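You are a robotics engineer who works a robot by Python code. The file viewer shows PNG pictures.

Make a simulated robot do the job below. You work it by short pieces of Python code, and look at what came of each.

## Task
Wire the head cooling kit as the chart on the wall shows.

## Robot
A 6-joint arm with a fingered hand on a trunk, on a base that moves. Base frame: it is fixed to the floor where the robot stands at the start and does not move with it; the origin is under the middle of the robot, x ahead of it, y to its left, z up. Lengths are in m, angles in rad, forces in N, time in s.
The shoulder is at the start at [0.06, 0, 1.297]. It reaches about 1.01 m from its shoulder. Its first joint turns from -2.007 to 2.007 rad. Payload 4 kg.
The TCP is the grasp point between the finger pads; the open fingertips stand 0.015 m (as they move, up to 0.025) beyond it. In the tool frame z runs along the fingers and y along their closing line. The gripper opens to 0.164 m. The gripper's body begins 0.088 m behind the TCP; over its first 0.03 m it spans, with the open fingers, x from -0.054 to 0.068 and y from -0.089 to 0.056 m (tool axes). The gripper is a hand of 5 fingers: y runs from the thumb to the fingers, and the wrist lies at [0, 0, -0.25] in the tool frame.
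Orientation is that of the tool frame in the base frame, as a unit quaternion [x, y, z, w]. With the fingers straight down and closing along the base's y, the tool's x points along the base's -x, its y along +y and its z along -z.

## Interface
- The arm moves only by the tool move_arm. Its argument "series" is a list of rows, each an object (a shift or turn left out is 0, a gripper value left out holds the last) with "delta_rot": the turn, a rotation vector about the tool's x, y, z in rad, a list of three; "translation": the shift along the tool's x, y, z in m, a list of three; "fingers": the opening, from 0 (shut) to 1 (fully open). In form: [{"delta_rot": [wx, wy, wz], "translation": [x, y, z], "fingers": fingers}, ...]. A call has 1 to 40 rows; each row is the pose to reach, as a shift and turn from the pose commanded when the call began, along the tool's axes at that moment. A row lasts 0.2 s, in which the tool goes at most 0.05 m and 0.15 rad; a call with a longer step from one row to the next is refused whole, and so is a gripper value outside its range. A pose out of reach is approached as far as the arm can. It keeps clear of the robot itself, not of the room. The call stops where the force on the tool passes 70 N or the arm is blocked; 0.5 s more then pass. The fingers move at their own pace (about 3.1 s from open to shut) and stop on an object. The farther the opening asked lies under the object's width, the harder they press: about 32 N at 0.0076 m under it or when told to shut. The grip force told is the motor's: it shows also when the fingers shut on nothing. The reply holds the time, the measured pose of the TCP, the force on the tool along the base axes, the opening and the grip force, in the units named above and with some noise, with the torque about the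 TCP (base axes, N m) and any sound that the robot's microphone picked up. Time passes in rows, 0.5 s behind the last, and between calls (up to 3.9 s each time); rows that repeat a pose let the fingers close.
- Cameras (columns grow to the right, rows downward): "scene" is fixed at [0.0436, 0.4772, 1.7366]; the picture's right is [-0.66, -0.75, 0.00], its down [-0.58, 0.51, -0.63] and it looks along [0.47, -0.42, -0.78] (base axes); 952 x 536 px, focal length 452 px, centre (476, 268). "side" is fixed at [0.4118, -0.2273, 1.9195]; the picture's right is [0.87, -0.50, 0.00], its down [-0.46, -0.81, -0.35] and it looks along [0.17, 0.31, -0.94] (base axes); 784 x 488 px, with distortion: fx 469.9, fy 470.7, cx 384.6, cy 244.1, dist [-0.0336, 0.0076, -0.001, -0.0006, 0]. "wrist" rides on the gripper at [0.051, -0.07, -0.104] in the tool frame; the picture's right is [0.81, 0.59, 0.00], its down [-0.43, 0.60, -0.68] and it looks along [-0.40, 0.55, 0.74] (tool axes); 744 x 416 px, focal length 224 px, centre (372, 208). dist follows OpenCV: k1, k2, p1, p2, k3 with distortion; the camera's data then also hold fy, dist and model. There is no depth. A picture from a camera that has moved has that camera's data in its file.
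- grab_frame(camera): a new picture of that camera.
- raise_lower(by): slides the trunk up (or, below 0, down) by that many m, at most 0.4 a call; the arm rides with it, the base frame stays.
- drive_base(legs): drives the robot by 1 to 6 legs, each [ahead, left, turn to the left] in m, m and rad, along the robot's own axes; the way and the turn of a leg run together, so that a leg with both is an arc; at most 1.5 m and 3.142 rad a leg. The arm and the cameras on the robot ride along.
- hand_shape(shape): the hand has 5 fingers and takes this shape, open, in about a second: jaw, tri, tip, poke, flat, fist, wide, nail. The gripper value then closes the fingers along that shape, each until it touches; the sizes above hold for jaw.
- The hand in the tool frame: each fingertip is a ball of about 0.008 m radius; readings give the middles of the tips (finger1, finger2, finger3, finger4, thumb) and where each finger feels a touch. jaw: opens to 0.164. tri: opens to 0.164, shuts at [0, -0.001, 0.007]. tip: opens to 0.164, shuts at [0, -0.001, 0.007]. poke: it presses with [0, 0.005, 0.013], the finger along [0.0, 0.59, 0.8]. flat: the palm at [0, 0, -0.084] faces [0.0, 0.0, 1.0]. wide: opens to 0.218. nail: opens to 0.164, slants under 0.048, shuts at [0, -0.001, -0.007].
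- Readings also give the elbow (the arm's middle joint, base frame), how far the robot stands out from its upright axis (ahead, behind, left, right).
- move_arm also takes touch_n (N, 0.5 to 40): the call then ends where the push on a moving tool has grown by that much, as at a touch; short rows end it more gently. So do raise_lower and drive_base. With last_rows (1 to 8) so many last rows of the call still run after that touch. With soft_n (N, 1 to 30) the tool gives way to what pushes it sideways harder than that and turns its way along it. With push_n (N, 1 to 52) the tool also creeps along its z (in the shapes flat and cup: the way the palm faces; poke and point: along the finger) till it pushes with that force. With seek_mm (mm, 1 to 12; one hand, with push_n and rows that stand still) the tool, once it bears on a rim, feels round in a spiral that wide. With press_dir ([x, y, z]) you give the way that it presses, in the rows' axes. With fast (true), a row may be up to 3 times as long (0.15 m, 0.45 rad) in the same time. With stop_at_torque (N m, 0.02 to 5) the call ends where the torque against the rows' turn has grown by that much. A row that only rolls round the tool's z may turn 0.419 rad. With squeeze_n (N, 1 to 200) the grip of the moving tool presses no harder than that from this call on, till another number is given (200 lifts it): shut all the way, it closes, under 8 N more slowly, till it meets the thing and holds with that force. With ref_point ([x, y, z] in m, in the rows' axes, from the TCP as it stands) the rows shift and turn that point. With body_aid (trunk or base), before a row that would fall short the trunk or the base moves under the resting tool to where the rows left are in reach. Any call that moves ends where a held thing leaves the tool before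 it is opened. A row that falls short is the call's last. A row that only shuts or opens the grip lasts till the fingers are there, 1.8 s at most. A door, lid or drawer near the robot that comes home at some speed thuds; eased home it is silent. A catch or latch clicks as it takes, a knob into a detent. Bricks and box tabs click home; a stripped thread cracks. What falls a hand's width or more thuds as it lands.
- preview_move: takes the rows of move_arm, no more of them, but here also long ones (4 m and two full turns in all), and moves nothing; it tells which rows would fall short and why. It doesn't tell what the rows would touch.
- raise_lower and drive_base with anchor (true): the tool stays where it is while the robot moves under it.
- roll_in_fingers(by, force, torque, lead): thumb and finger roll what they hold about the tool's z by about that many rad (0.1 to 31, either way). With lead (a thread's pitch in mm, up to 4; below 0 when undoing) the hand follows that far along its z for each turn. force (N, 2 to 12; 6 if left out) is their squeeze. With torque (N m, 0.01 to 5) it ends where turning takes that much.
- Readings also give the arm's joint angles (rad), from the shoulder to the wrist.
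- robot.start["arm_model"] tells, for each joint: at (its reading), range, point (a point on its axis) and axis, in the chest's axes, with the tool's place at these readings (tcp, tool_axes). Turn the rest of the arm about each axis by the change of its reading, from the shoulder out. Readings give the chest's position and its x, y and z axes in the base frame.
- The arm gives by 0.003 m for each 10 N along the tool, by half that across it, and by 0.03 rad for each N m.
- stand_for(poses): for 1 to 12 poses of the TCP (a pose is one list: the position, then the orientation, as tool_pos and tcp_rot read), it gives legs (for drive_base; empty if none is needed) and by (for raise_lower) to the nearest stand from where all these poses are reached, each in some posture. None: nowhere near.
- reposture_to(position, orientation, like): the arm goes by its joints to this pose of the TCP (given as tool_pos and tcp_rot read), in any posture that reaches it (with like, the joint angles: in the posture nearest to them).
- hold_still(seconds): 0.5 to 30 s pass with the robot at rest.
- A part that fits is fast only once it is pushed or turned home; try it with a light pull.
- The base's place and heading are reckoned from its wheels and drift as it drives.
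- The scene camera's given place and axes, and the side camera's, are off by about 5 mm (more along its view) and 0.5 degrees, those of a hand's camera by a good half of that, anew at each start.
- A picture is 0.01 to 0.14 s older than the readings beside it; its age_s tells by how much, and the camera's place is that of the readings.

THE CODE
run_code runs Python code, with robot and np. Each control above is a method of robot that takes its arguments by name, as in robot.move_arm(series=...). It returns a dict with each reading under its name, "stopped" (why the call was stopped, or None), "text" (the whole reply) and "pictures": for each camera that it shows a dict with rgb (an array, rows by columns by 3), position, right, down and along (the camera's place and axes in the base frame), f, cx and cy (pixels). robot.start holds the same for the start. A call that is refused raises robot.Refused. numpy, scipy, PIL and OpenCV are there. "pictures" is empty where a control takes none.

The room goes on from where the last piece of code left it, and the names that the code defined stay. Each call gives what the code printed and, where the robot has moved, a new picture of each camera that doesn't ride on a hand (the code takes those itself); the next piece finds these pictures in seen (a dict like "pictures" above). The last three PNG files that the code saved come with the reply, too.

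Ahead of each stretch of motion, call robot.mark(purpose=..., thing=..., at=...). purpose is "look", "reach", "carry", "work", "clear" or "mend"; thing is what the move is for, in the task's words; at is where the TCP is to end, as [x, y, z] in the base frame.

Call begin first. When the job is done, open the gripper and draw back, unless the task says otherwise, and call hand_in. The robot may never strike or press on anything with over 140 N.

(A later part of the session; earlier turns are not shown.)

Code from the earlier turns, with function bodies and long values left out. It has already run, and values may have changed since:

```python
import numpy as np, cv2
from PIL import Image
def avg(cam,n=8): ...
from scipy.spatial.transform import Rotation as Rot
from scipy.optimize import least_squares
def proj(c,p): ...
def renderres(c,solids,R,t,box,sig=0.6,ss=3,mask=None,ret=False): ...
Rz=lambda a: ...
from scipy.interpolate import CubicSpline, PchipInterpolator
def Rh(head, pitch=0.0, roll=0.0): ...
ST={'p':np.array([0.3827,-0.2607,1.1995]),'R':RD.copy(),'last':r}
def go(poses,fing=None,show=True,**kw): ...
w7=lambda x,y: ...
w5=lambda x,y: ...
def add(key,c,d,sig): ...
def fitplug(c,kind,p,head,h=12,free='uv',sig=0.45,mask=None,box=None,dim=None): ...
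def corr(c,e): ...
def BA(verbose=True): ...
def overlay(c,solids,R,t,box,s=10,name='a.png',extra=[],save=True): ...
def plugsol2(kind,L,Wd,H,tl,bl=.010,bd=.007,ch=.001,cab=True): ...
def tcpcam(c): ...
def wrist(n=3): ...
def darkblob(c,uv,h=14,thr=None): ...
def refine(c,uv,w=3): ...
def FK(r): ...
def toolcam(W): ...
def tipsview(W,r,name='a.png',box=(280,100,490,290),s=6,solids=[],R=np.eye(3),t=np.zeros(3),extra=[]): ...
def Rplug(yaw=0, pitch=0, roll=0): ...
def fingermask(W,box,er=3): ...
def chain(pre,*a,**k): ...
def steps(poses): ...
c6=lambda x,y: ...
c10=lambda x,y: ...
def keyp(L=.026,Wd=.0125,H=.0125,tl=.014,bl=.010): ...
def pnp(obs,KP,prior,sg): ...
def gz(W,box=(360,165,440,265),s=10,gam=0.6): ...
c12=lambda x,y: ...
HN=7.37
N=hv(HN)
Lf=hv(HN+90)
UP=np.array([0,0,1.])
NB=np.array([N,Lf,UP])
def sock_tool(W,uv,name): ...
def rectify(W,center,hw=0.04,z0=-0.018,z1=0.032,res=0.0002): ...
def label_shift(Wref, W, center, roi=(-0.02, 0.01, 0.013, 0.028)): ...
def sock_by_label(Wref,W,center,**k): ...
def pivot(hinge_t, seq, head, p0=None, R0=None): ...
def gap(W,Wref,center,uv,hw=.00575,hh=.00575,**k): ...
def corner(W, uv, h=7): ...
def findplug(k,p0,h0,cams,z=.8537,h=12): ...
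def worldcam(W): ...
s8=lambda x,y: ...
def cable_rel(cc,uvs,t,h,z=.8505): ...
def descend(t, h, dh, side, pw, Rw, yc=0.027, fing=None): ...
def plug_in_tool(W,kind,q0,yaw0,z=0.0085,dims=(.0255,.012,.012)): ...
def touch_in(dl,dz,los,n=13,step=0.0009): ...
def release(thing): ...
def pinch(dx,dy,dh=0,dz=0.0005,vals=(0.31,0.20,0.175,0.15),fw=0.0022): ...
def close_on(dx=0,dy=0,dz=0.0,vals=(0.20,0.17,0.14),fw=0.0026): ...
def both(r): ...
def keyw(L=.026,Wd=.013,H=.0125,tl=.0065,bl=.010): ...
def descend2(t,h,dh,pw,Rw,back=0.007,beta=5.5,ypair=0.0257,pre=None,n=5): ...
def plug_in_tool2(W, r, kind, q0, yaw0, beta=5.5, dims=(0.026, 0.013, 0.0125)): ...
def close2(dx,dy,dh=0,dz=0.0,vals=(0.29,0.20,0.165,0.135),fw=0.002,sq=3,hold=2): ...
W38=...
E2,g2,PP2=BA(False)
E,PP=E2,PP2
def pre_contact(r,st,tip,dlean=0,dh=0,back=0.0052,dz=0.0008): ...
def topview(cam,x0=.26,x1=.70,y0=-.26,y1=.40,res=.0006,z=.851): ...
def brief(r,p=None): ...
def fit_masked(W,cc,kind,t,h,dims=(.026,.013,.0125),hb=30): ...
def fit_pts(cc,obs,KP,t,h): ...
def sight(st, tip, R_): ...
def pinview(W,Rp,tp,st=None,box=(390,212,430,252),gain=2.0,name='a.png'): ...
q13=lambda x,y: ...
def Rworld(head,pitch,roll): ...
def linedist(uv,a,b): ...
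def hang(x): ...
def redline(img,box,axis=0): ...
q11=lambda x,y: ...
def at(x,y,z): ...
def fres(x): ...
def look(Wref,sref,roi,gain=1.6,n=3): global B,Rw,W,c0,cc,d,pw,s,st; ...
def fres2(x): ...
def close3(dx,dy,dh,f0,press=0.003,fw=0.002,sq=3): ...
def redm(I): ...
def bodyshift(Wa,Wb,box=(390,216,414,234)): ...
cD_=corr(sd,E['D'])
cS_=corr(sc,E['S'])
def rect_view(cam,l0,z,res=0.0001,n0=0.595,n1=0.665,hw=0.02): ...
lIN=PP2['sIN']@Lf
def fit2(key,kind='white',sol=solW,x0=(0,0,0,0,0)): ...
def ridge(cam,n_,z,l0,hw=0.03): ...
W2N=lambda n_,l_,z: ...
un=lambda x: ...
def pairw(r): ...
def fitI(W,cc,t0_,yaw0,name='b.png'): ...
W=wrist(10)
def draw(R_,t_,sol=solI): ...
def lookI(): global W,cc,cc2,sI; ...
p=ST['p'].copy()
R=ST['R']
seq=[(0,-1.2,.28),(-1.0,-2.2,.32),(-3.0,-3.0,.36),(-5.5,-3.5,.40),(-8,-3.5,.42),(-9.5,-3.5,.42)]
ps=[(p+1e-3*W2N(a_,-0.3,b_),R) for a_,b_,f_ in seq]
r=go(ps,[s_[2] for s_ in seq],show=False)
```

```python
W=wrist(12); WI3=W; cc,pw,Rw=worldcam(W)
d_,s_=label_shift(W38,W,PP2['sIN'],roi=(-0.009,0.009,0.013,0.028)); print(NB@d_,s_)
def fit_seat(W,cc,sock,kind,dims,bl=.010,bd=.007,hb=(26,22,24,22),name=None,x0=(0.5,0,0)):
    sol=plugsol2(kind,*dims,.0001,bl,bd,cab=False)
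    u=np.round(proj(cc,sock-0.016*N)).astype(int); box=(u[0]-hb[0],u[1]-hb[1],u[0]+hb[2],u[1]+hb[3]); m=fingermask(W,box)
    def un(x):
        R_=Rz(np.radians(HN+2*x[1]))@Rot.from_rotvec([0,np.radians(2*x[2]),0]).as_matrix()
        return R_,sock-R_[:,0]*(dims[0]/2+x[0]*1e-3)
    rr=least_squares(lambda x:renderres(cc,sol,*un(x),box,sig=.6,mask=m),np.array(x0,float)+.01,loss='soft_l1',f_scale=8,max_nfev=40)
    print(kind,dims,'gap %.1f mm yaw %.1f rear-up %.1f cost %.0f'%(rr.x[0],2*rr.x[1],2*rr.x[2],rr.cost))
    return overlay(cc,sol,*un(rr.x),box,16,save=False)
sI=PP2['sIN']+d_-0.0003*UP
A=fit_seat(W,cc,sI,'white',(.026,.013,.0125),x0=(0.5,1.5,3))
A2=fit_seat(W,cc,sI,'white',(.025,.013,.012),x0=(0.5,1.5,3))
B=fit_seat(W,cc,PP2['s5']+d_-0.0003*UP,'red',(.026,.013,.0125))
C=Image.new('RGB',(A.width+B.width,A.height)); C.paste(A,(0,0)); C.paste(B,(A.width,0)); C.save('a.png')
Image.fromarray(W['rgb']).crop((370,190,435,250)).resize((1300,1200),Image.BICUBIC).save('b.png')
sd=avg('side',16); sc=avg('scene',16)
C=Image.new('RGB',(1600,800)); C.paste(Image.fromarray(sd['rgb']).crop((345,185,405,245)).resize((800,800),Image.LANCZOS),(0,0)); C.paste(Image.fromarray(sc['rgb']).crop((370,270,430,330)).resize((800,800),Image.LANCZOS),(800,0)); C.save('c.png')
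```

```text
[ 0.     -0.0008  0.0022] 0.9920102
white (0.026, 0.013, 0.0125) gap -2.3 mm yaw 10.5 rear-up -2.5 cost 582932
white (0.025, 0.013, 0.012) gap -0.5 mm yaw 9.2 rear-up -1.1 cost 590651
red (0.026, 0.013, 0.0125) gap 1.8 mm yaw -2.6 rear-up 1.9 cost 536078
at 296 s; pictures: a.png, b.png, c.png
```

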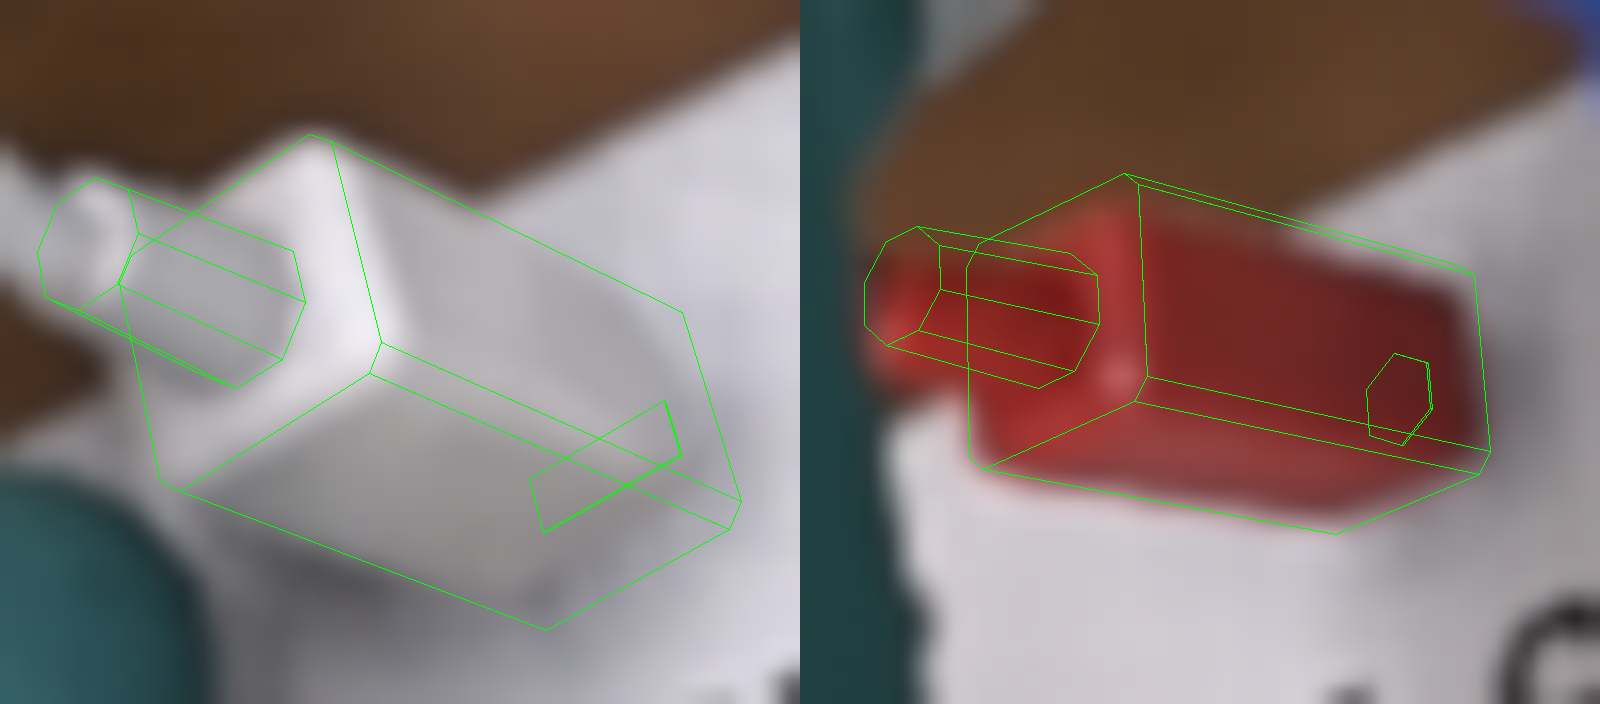

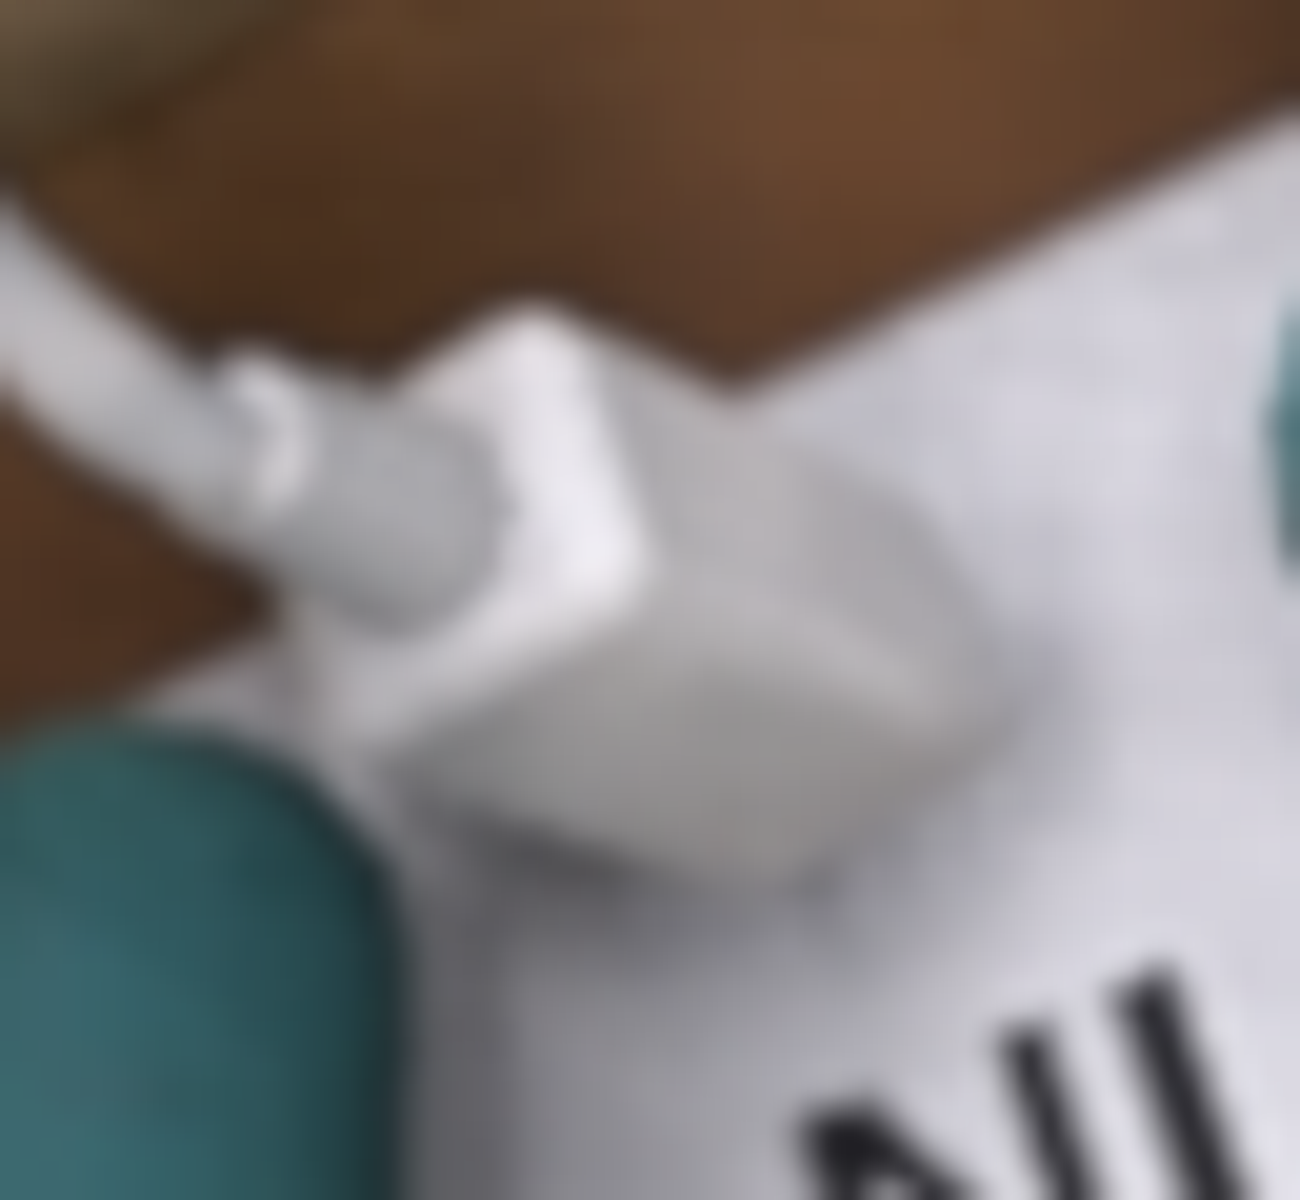

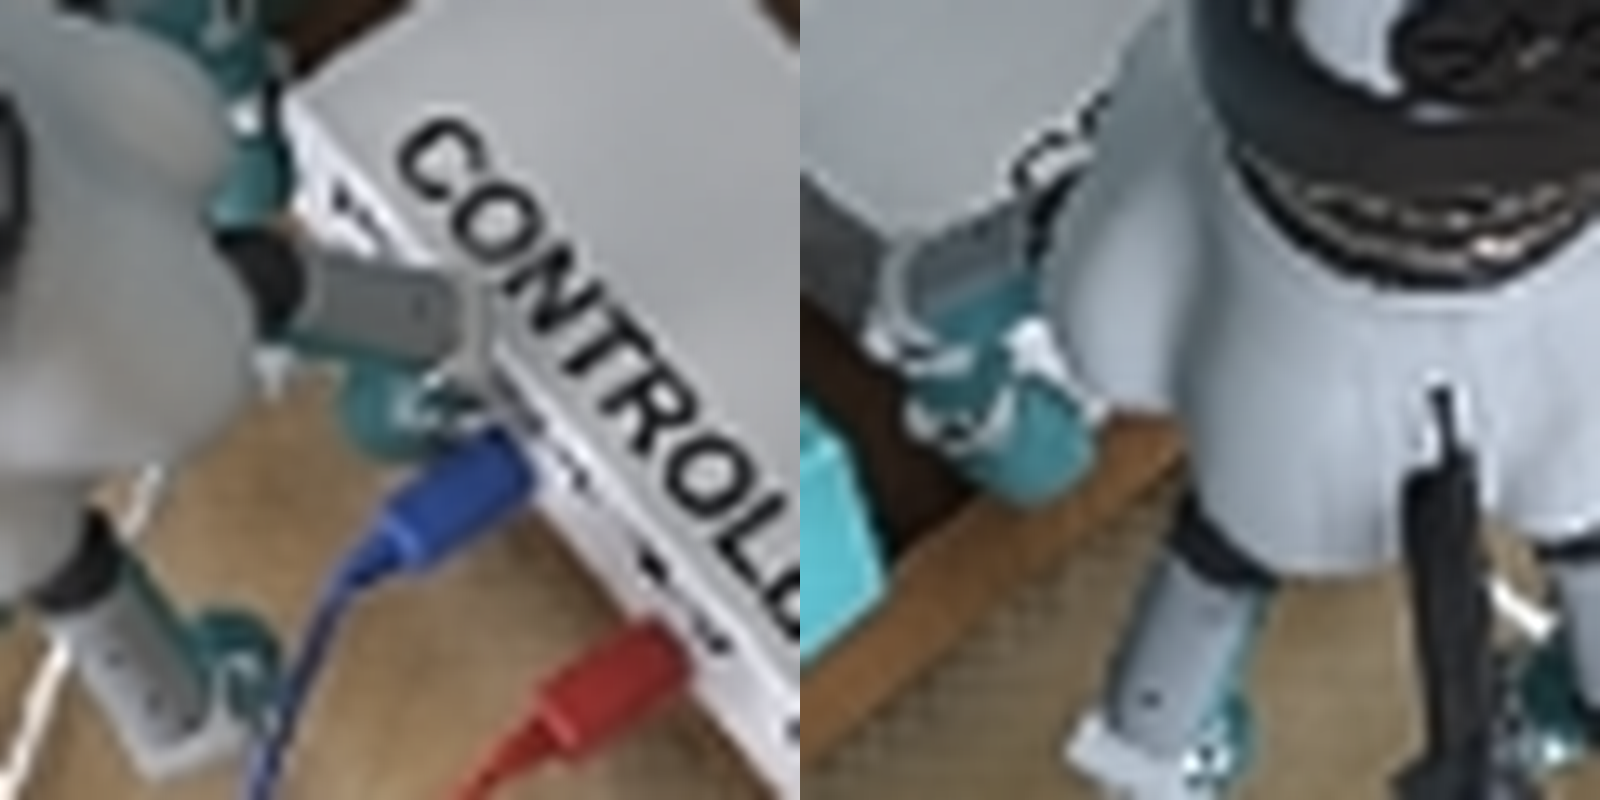

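```python
p=ST['p'].copy(); R=ST['R']
pre=[(p+1e-3*W2N(-4,1,2),R),(p+1e-3*W2N(-9,1.5,10),R),(p+1e-3*W2N(-16,1.5,24),R)]
end=np.array([0.44,0.09,1.07])
sv=dict(ST); ST['p'],ST['R']=pre[-1]
u_=np.array([0.09,0.19,0.30,0.41,0.52,0.63,0.74,0.84,0.92,0.975,1.0])
cs=PchipInterpolator([0,0.25,1],np.vstack([pre[-1][0],pre[-1][0]+W2N(-0.035,-0.003,0.045),end]))
rv=Rot.from_matrix(R.T@Rh(HN,0)).as_rotvec()
more=[(cs(k),R@Rot.from_rotvec(rv*k).as_matrix()) for k in u_]
ST.update(sv)
ps=pre+more; print(steps(ps))
fing=[.42]*5+list(np.linspace(.5,1,9))
robot.mark(purpose='clear',thing='head cooling kit',at=end.tolist())
r=go(ps,fing,show=False); brief(r)
```

```text
(np.float64(0.02569658652250657), np.float64(0.03180745407115274))
None | heard None | F [-0.  -0.1  0.1] | tips [[0.0415, 0.0566, 0.0068], [-0.0412, 0.0569, 0.0073]] | touch None | pos [0.4426, 0.0901, 1.069]
at 299 s; pictures: scene, side
```

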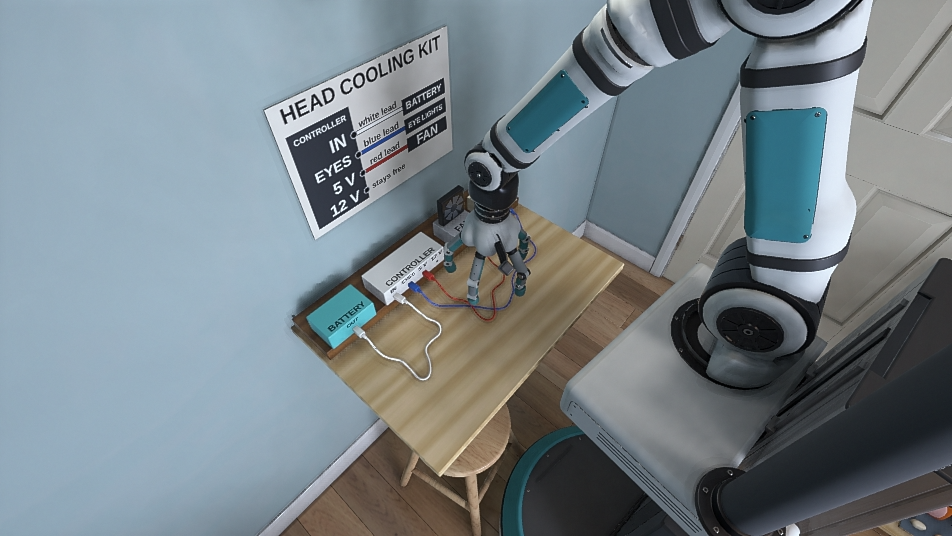

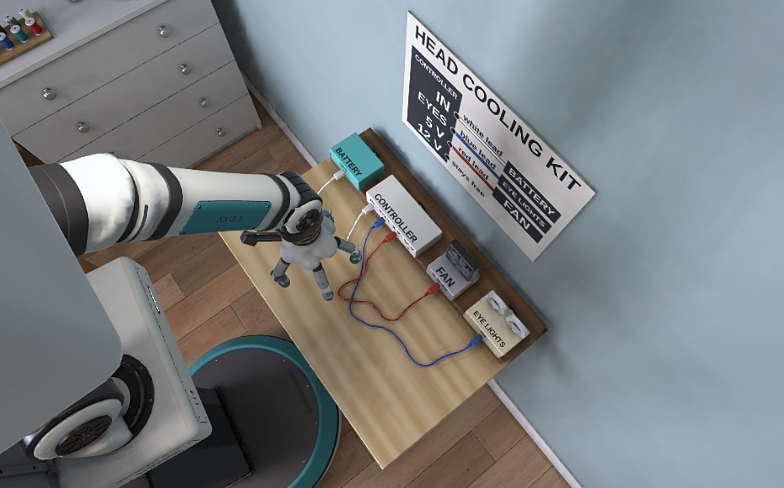

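```python
old=(cD_,cS_)
sd=avg('side',24); sc=avg('scene',24)
cD_=corr(sd,E['D']); cS_=corr(sc,E['S'])
for cam,oc,fn,ks in ((cD_,old[0],'a.png',['sBAT','sIN','sEYES','s5','sFAN','sEYE']),(cS_,old[1],'b.png',['sBAT','sIN','sEYES','s5'])):
    ims=[rect_view(cam,np.array(PP2[k])@Lf,PP2[k][2]+0.005,hw=0.014) for k in ks]+[rect_view(oc,lIN,0.9006,hw=0.014)]
    C=Image.new('RGB',(sum(i.width for i in ims),ims[0].height)); x=0
    for i in ims: C.paste(i,(x,0)); x+=i.width
    C.save(fn)
fit2('sBAT'); fit2('sIN',x0=(-1,-1,1,2,-2))
```

```text
sBAT dn,dl,dz mm [-2.   0.6  1. ] yaw -0.5 pitch -2.1
sIN dn,dl,dz mm [-2.2 -1.1  1.6] yaw 6.2 pitch -3.6
at 300 s; pictures: a.png, b.png
```

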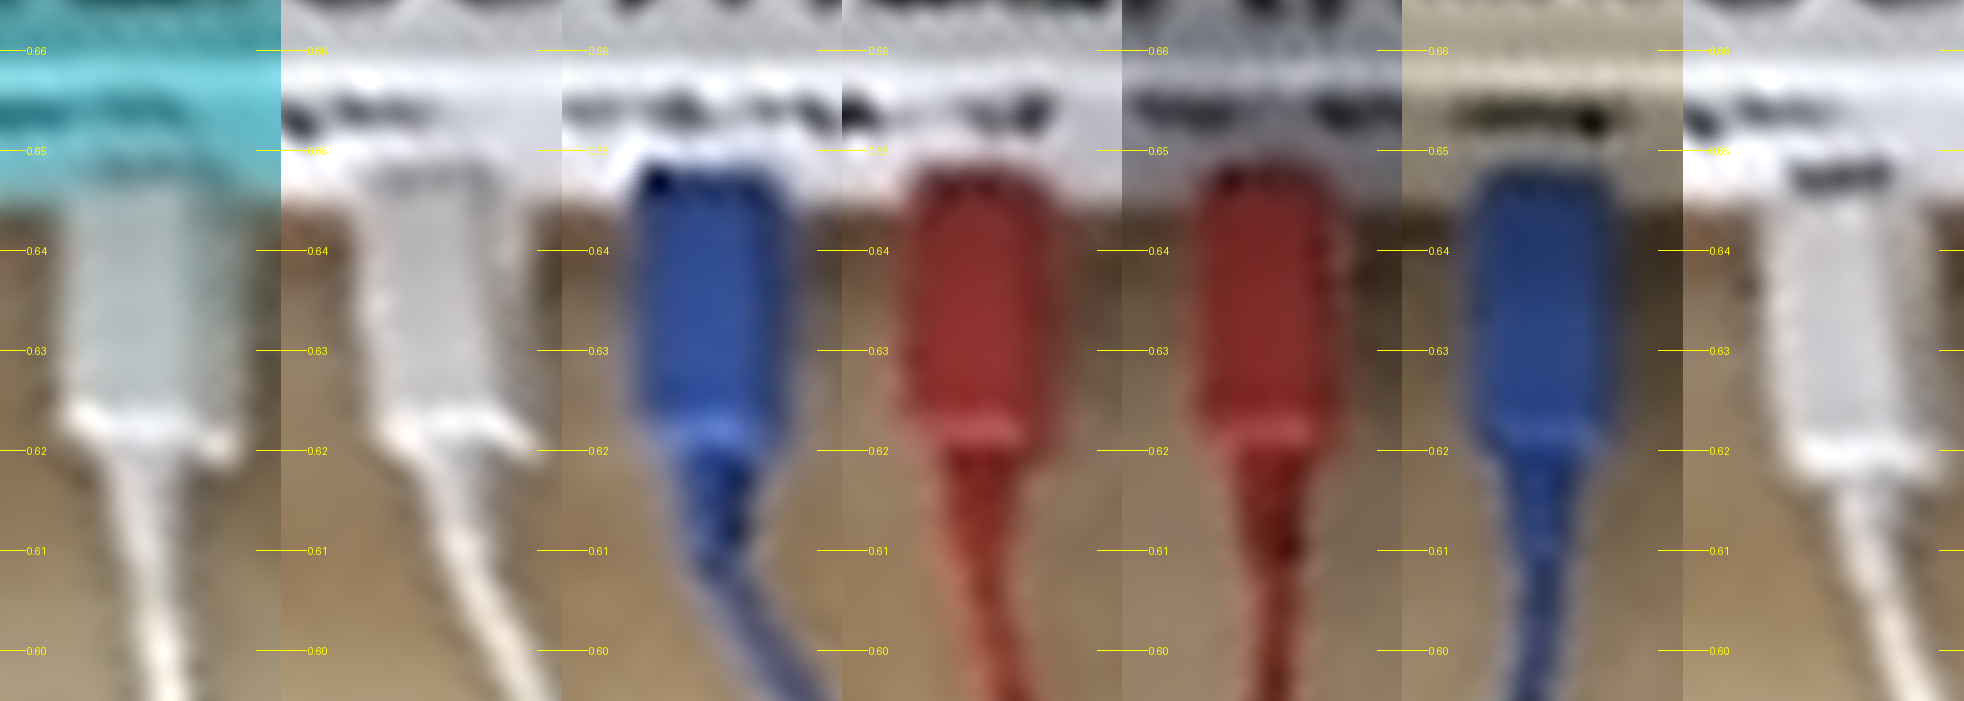

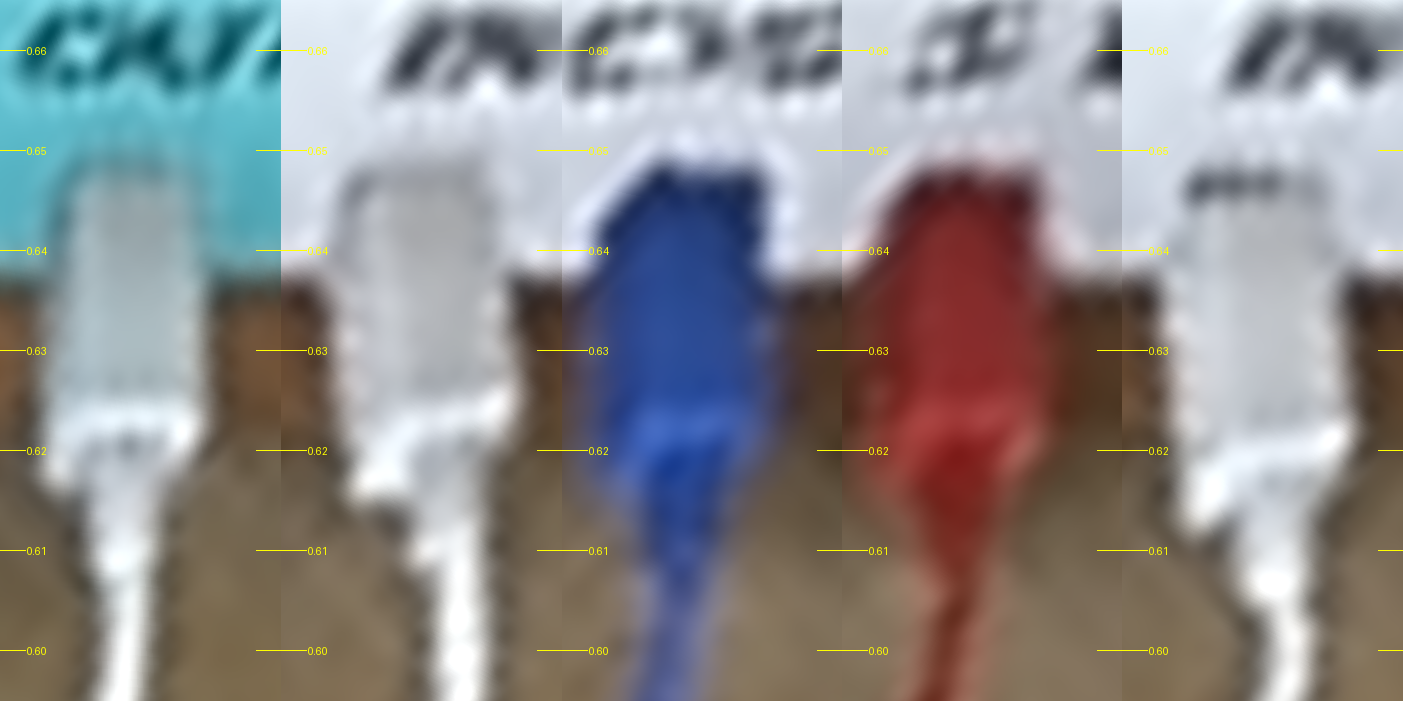

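Request:
hand_in()

```text
Handed in.
```

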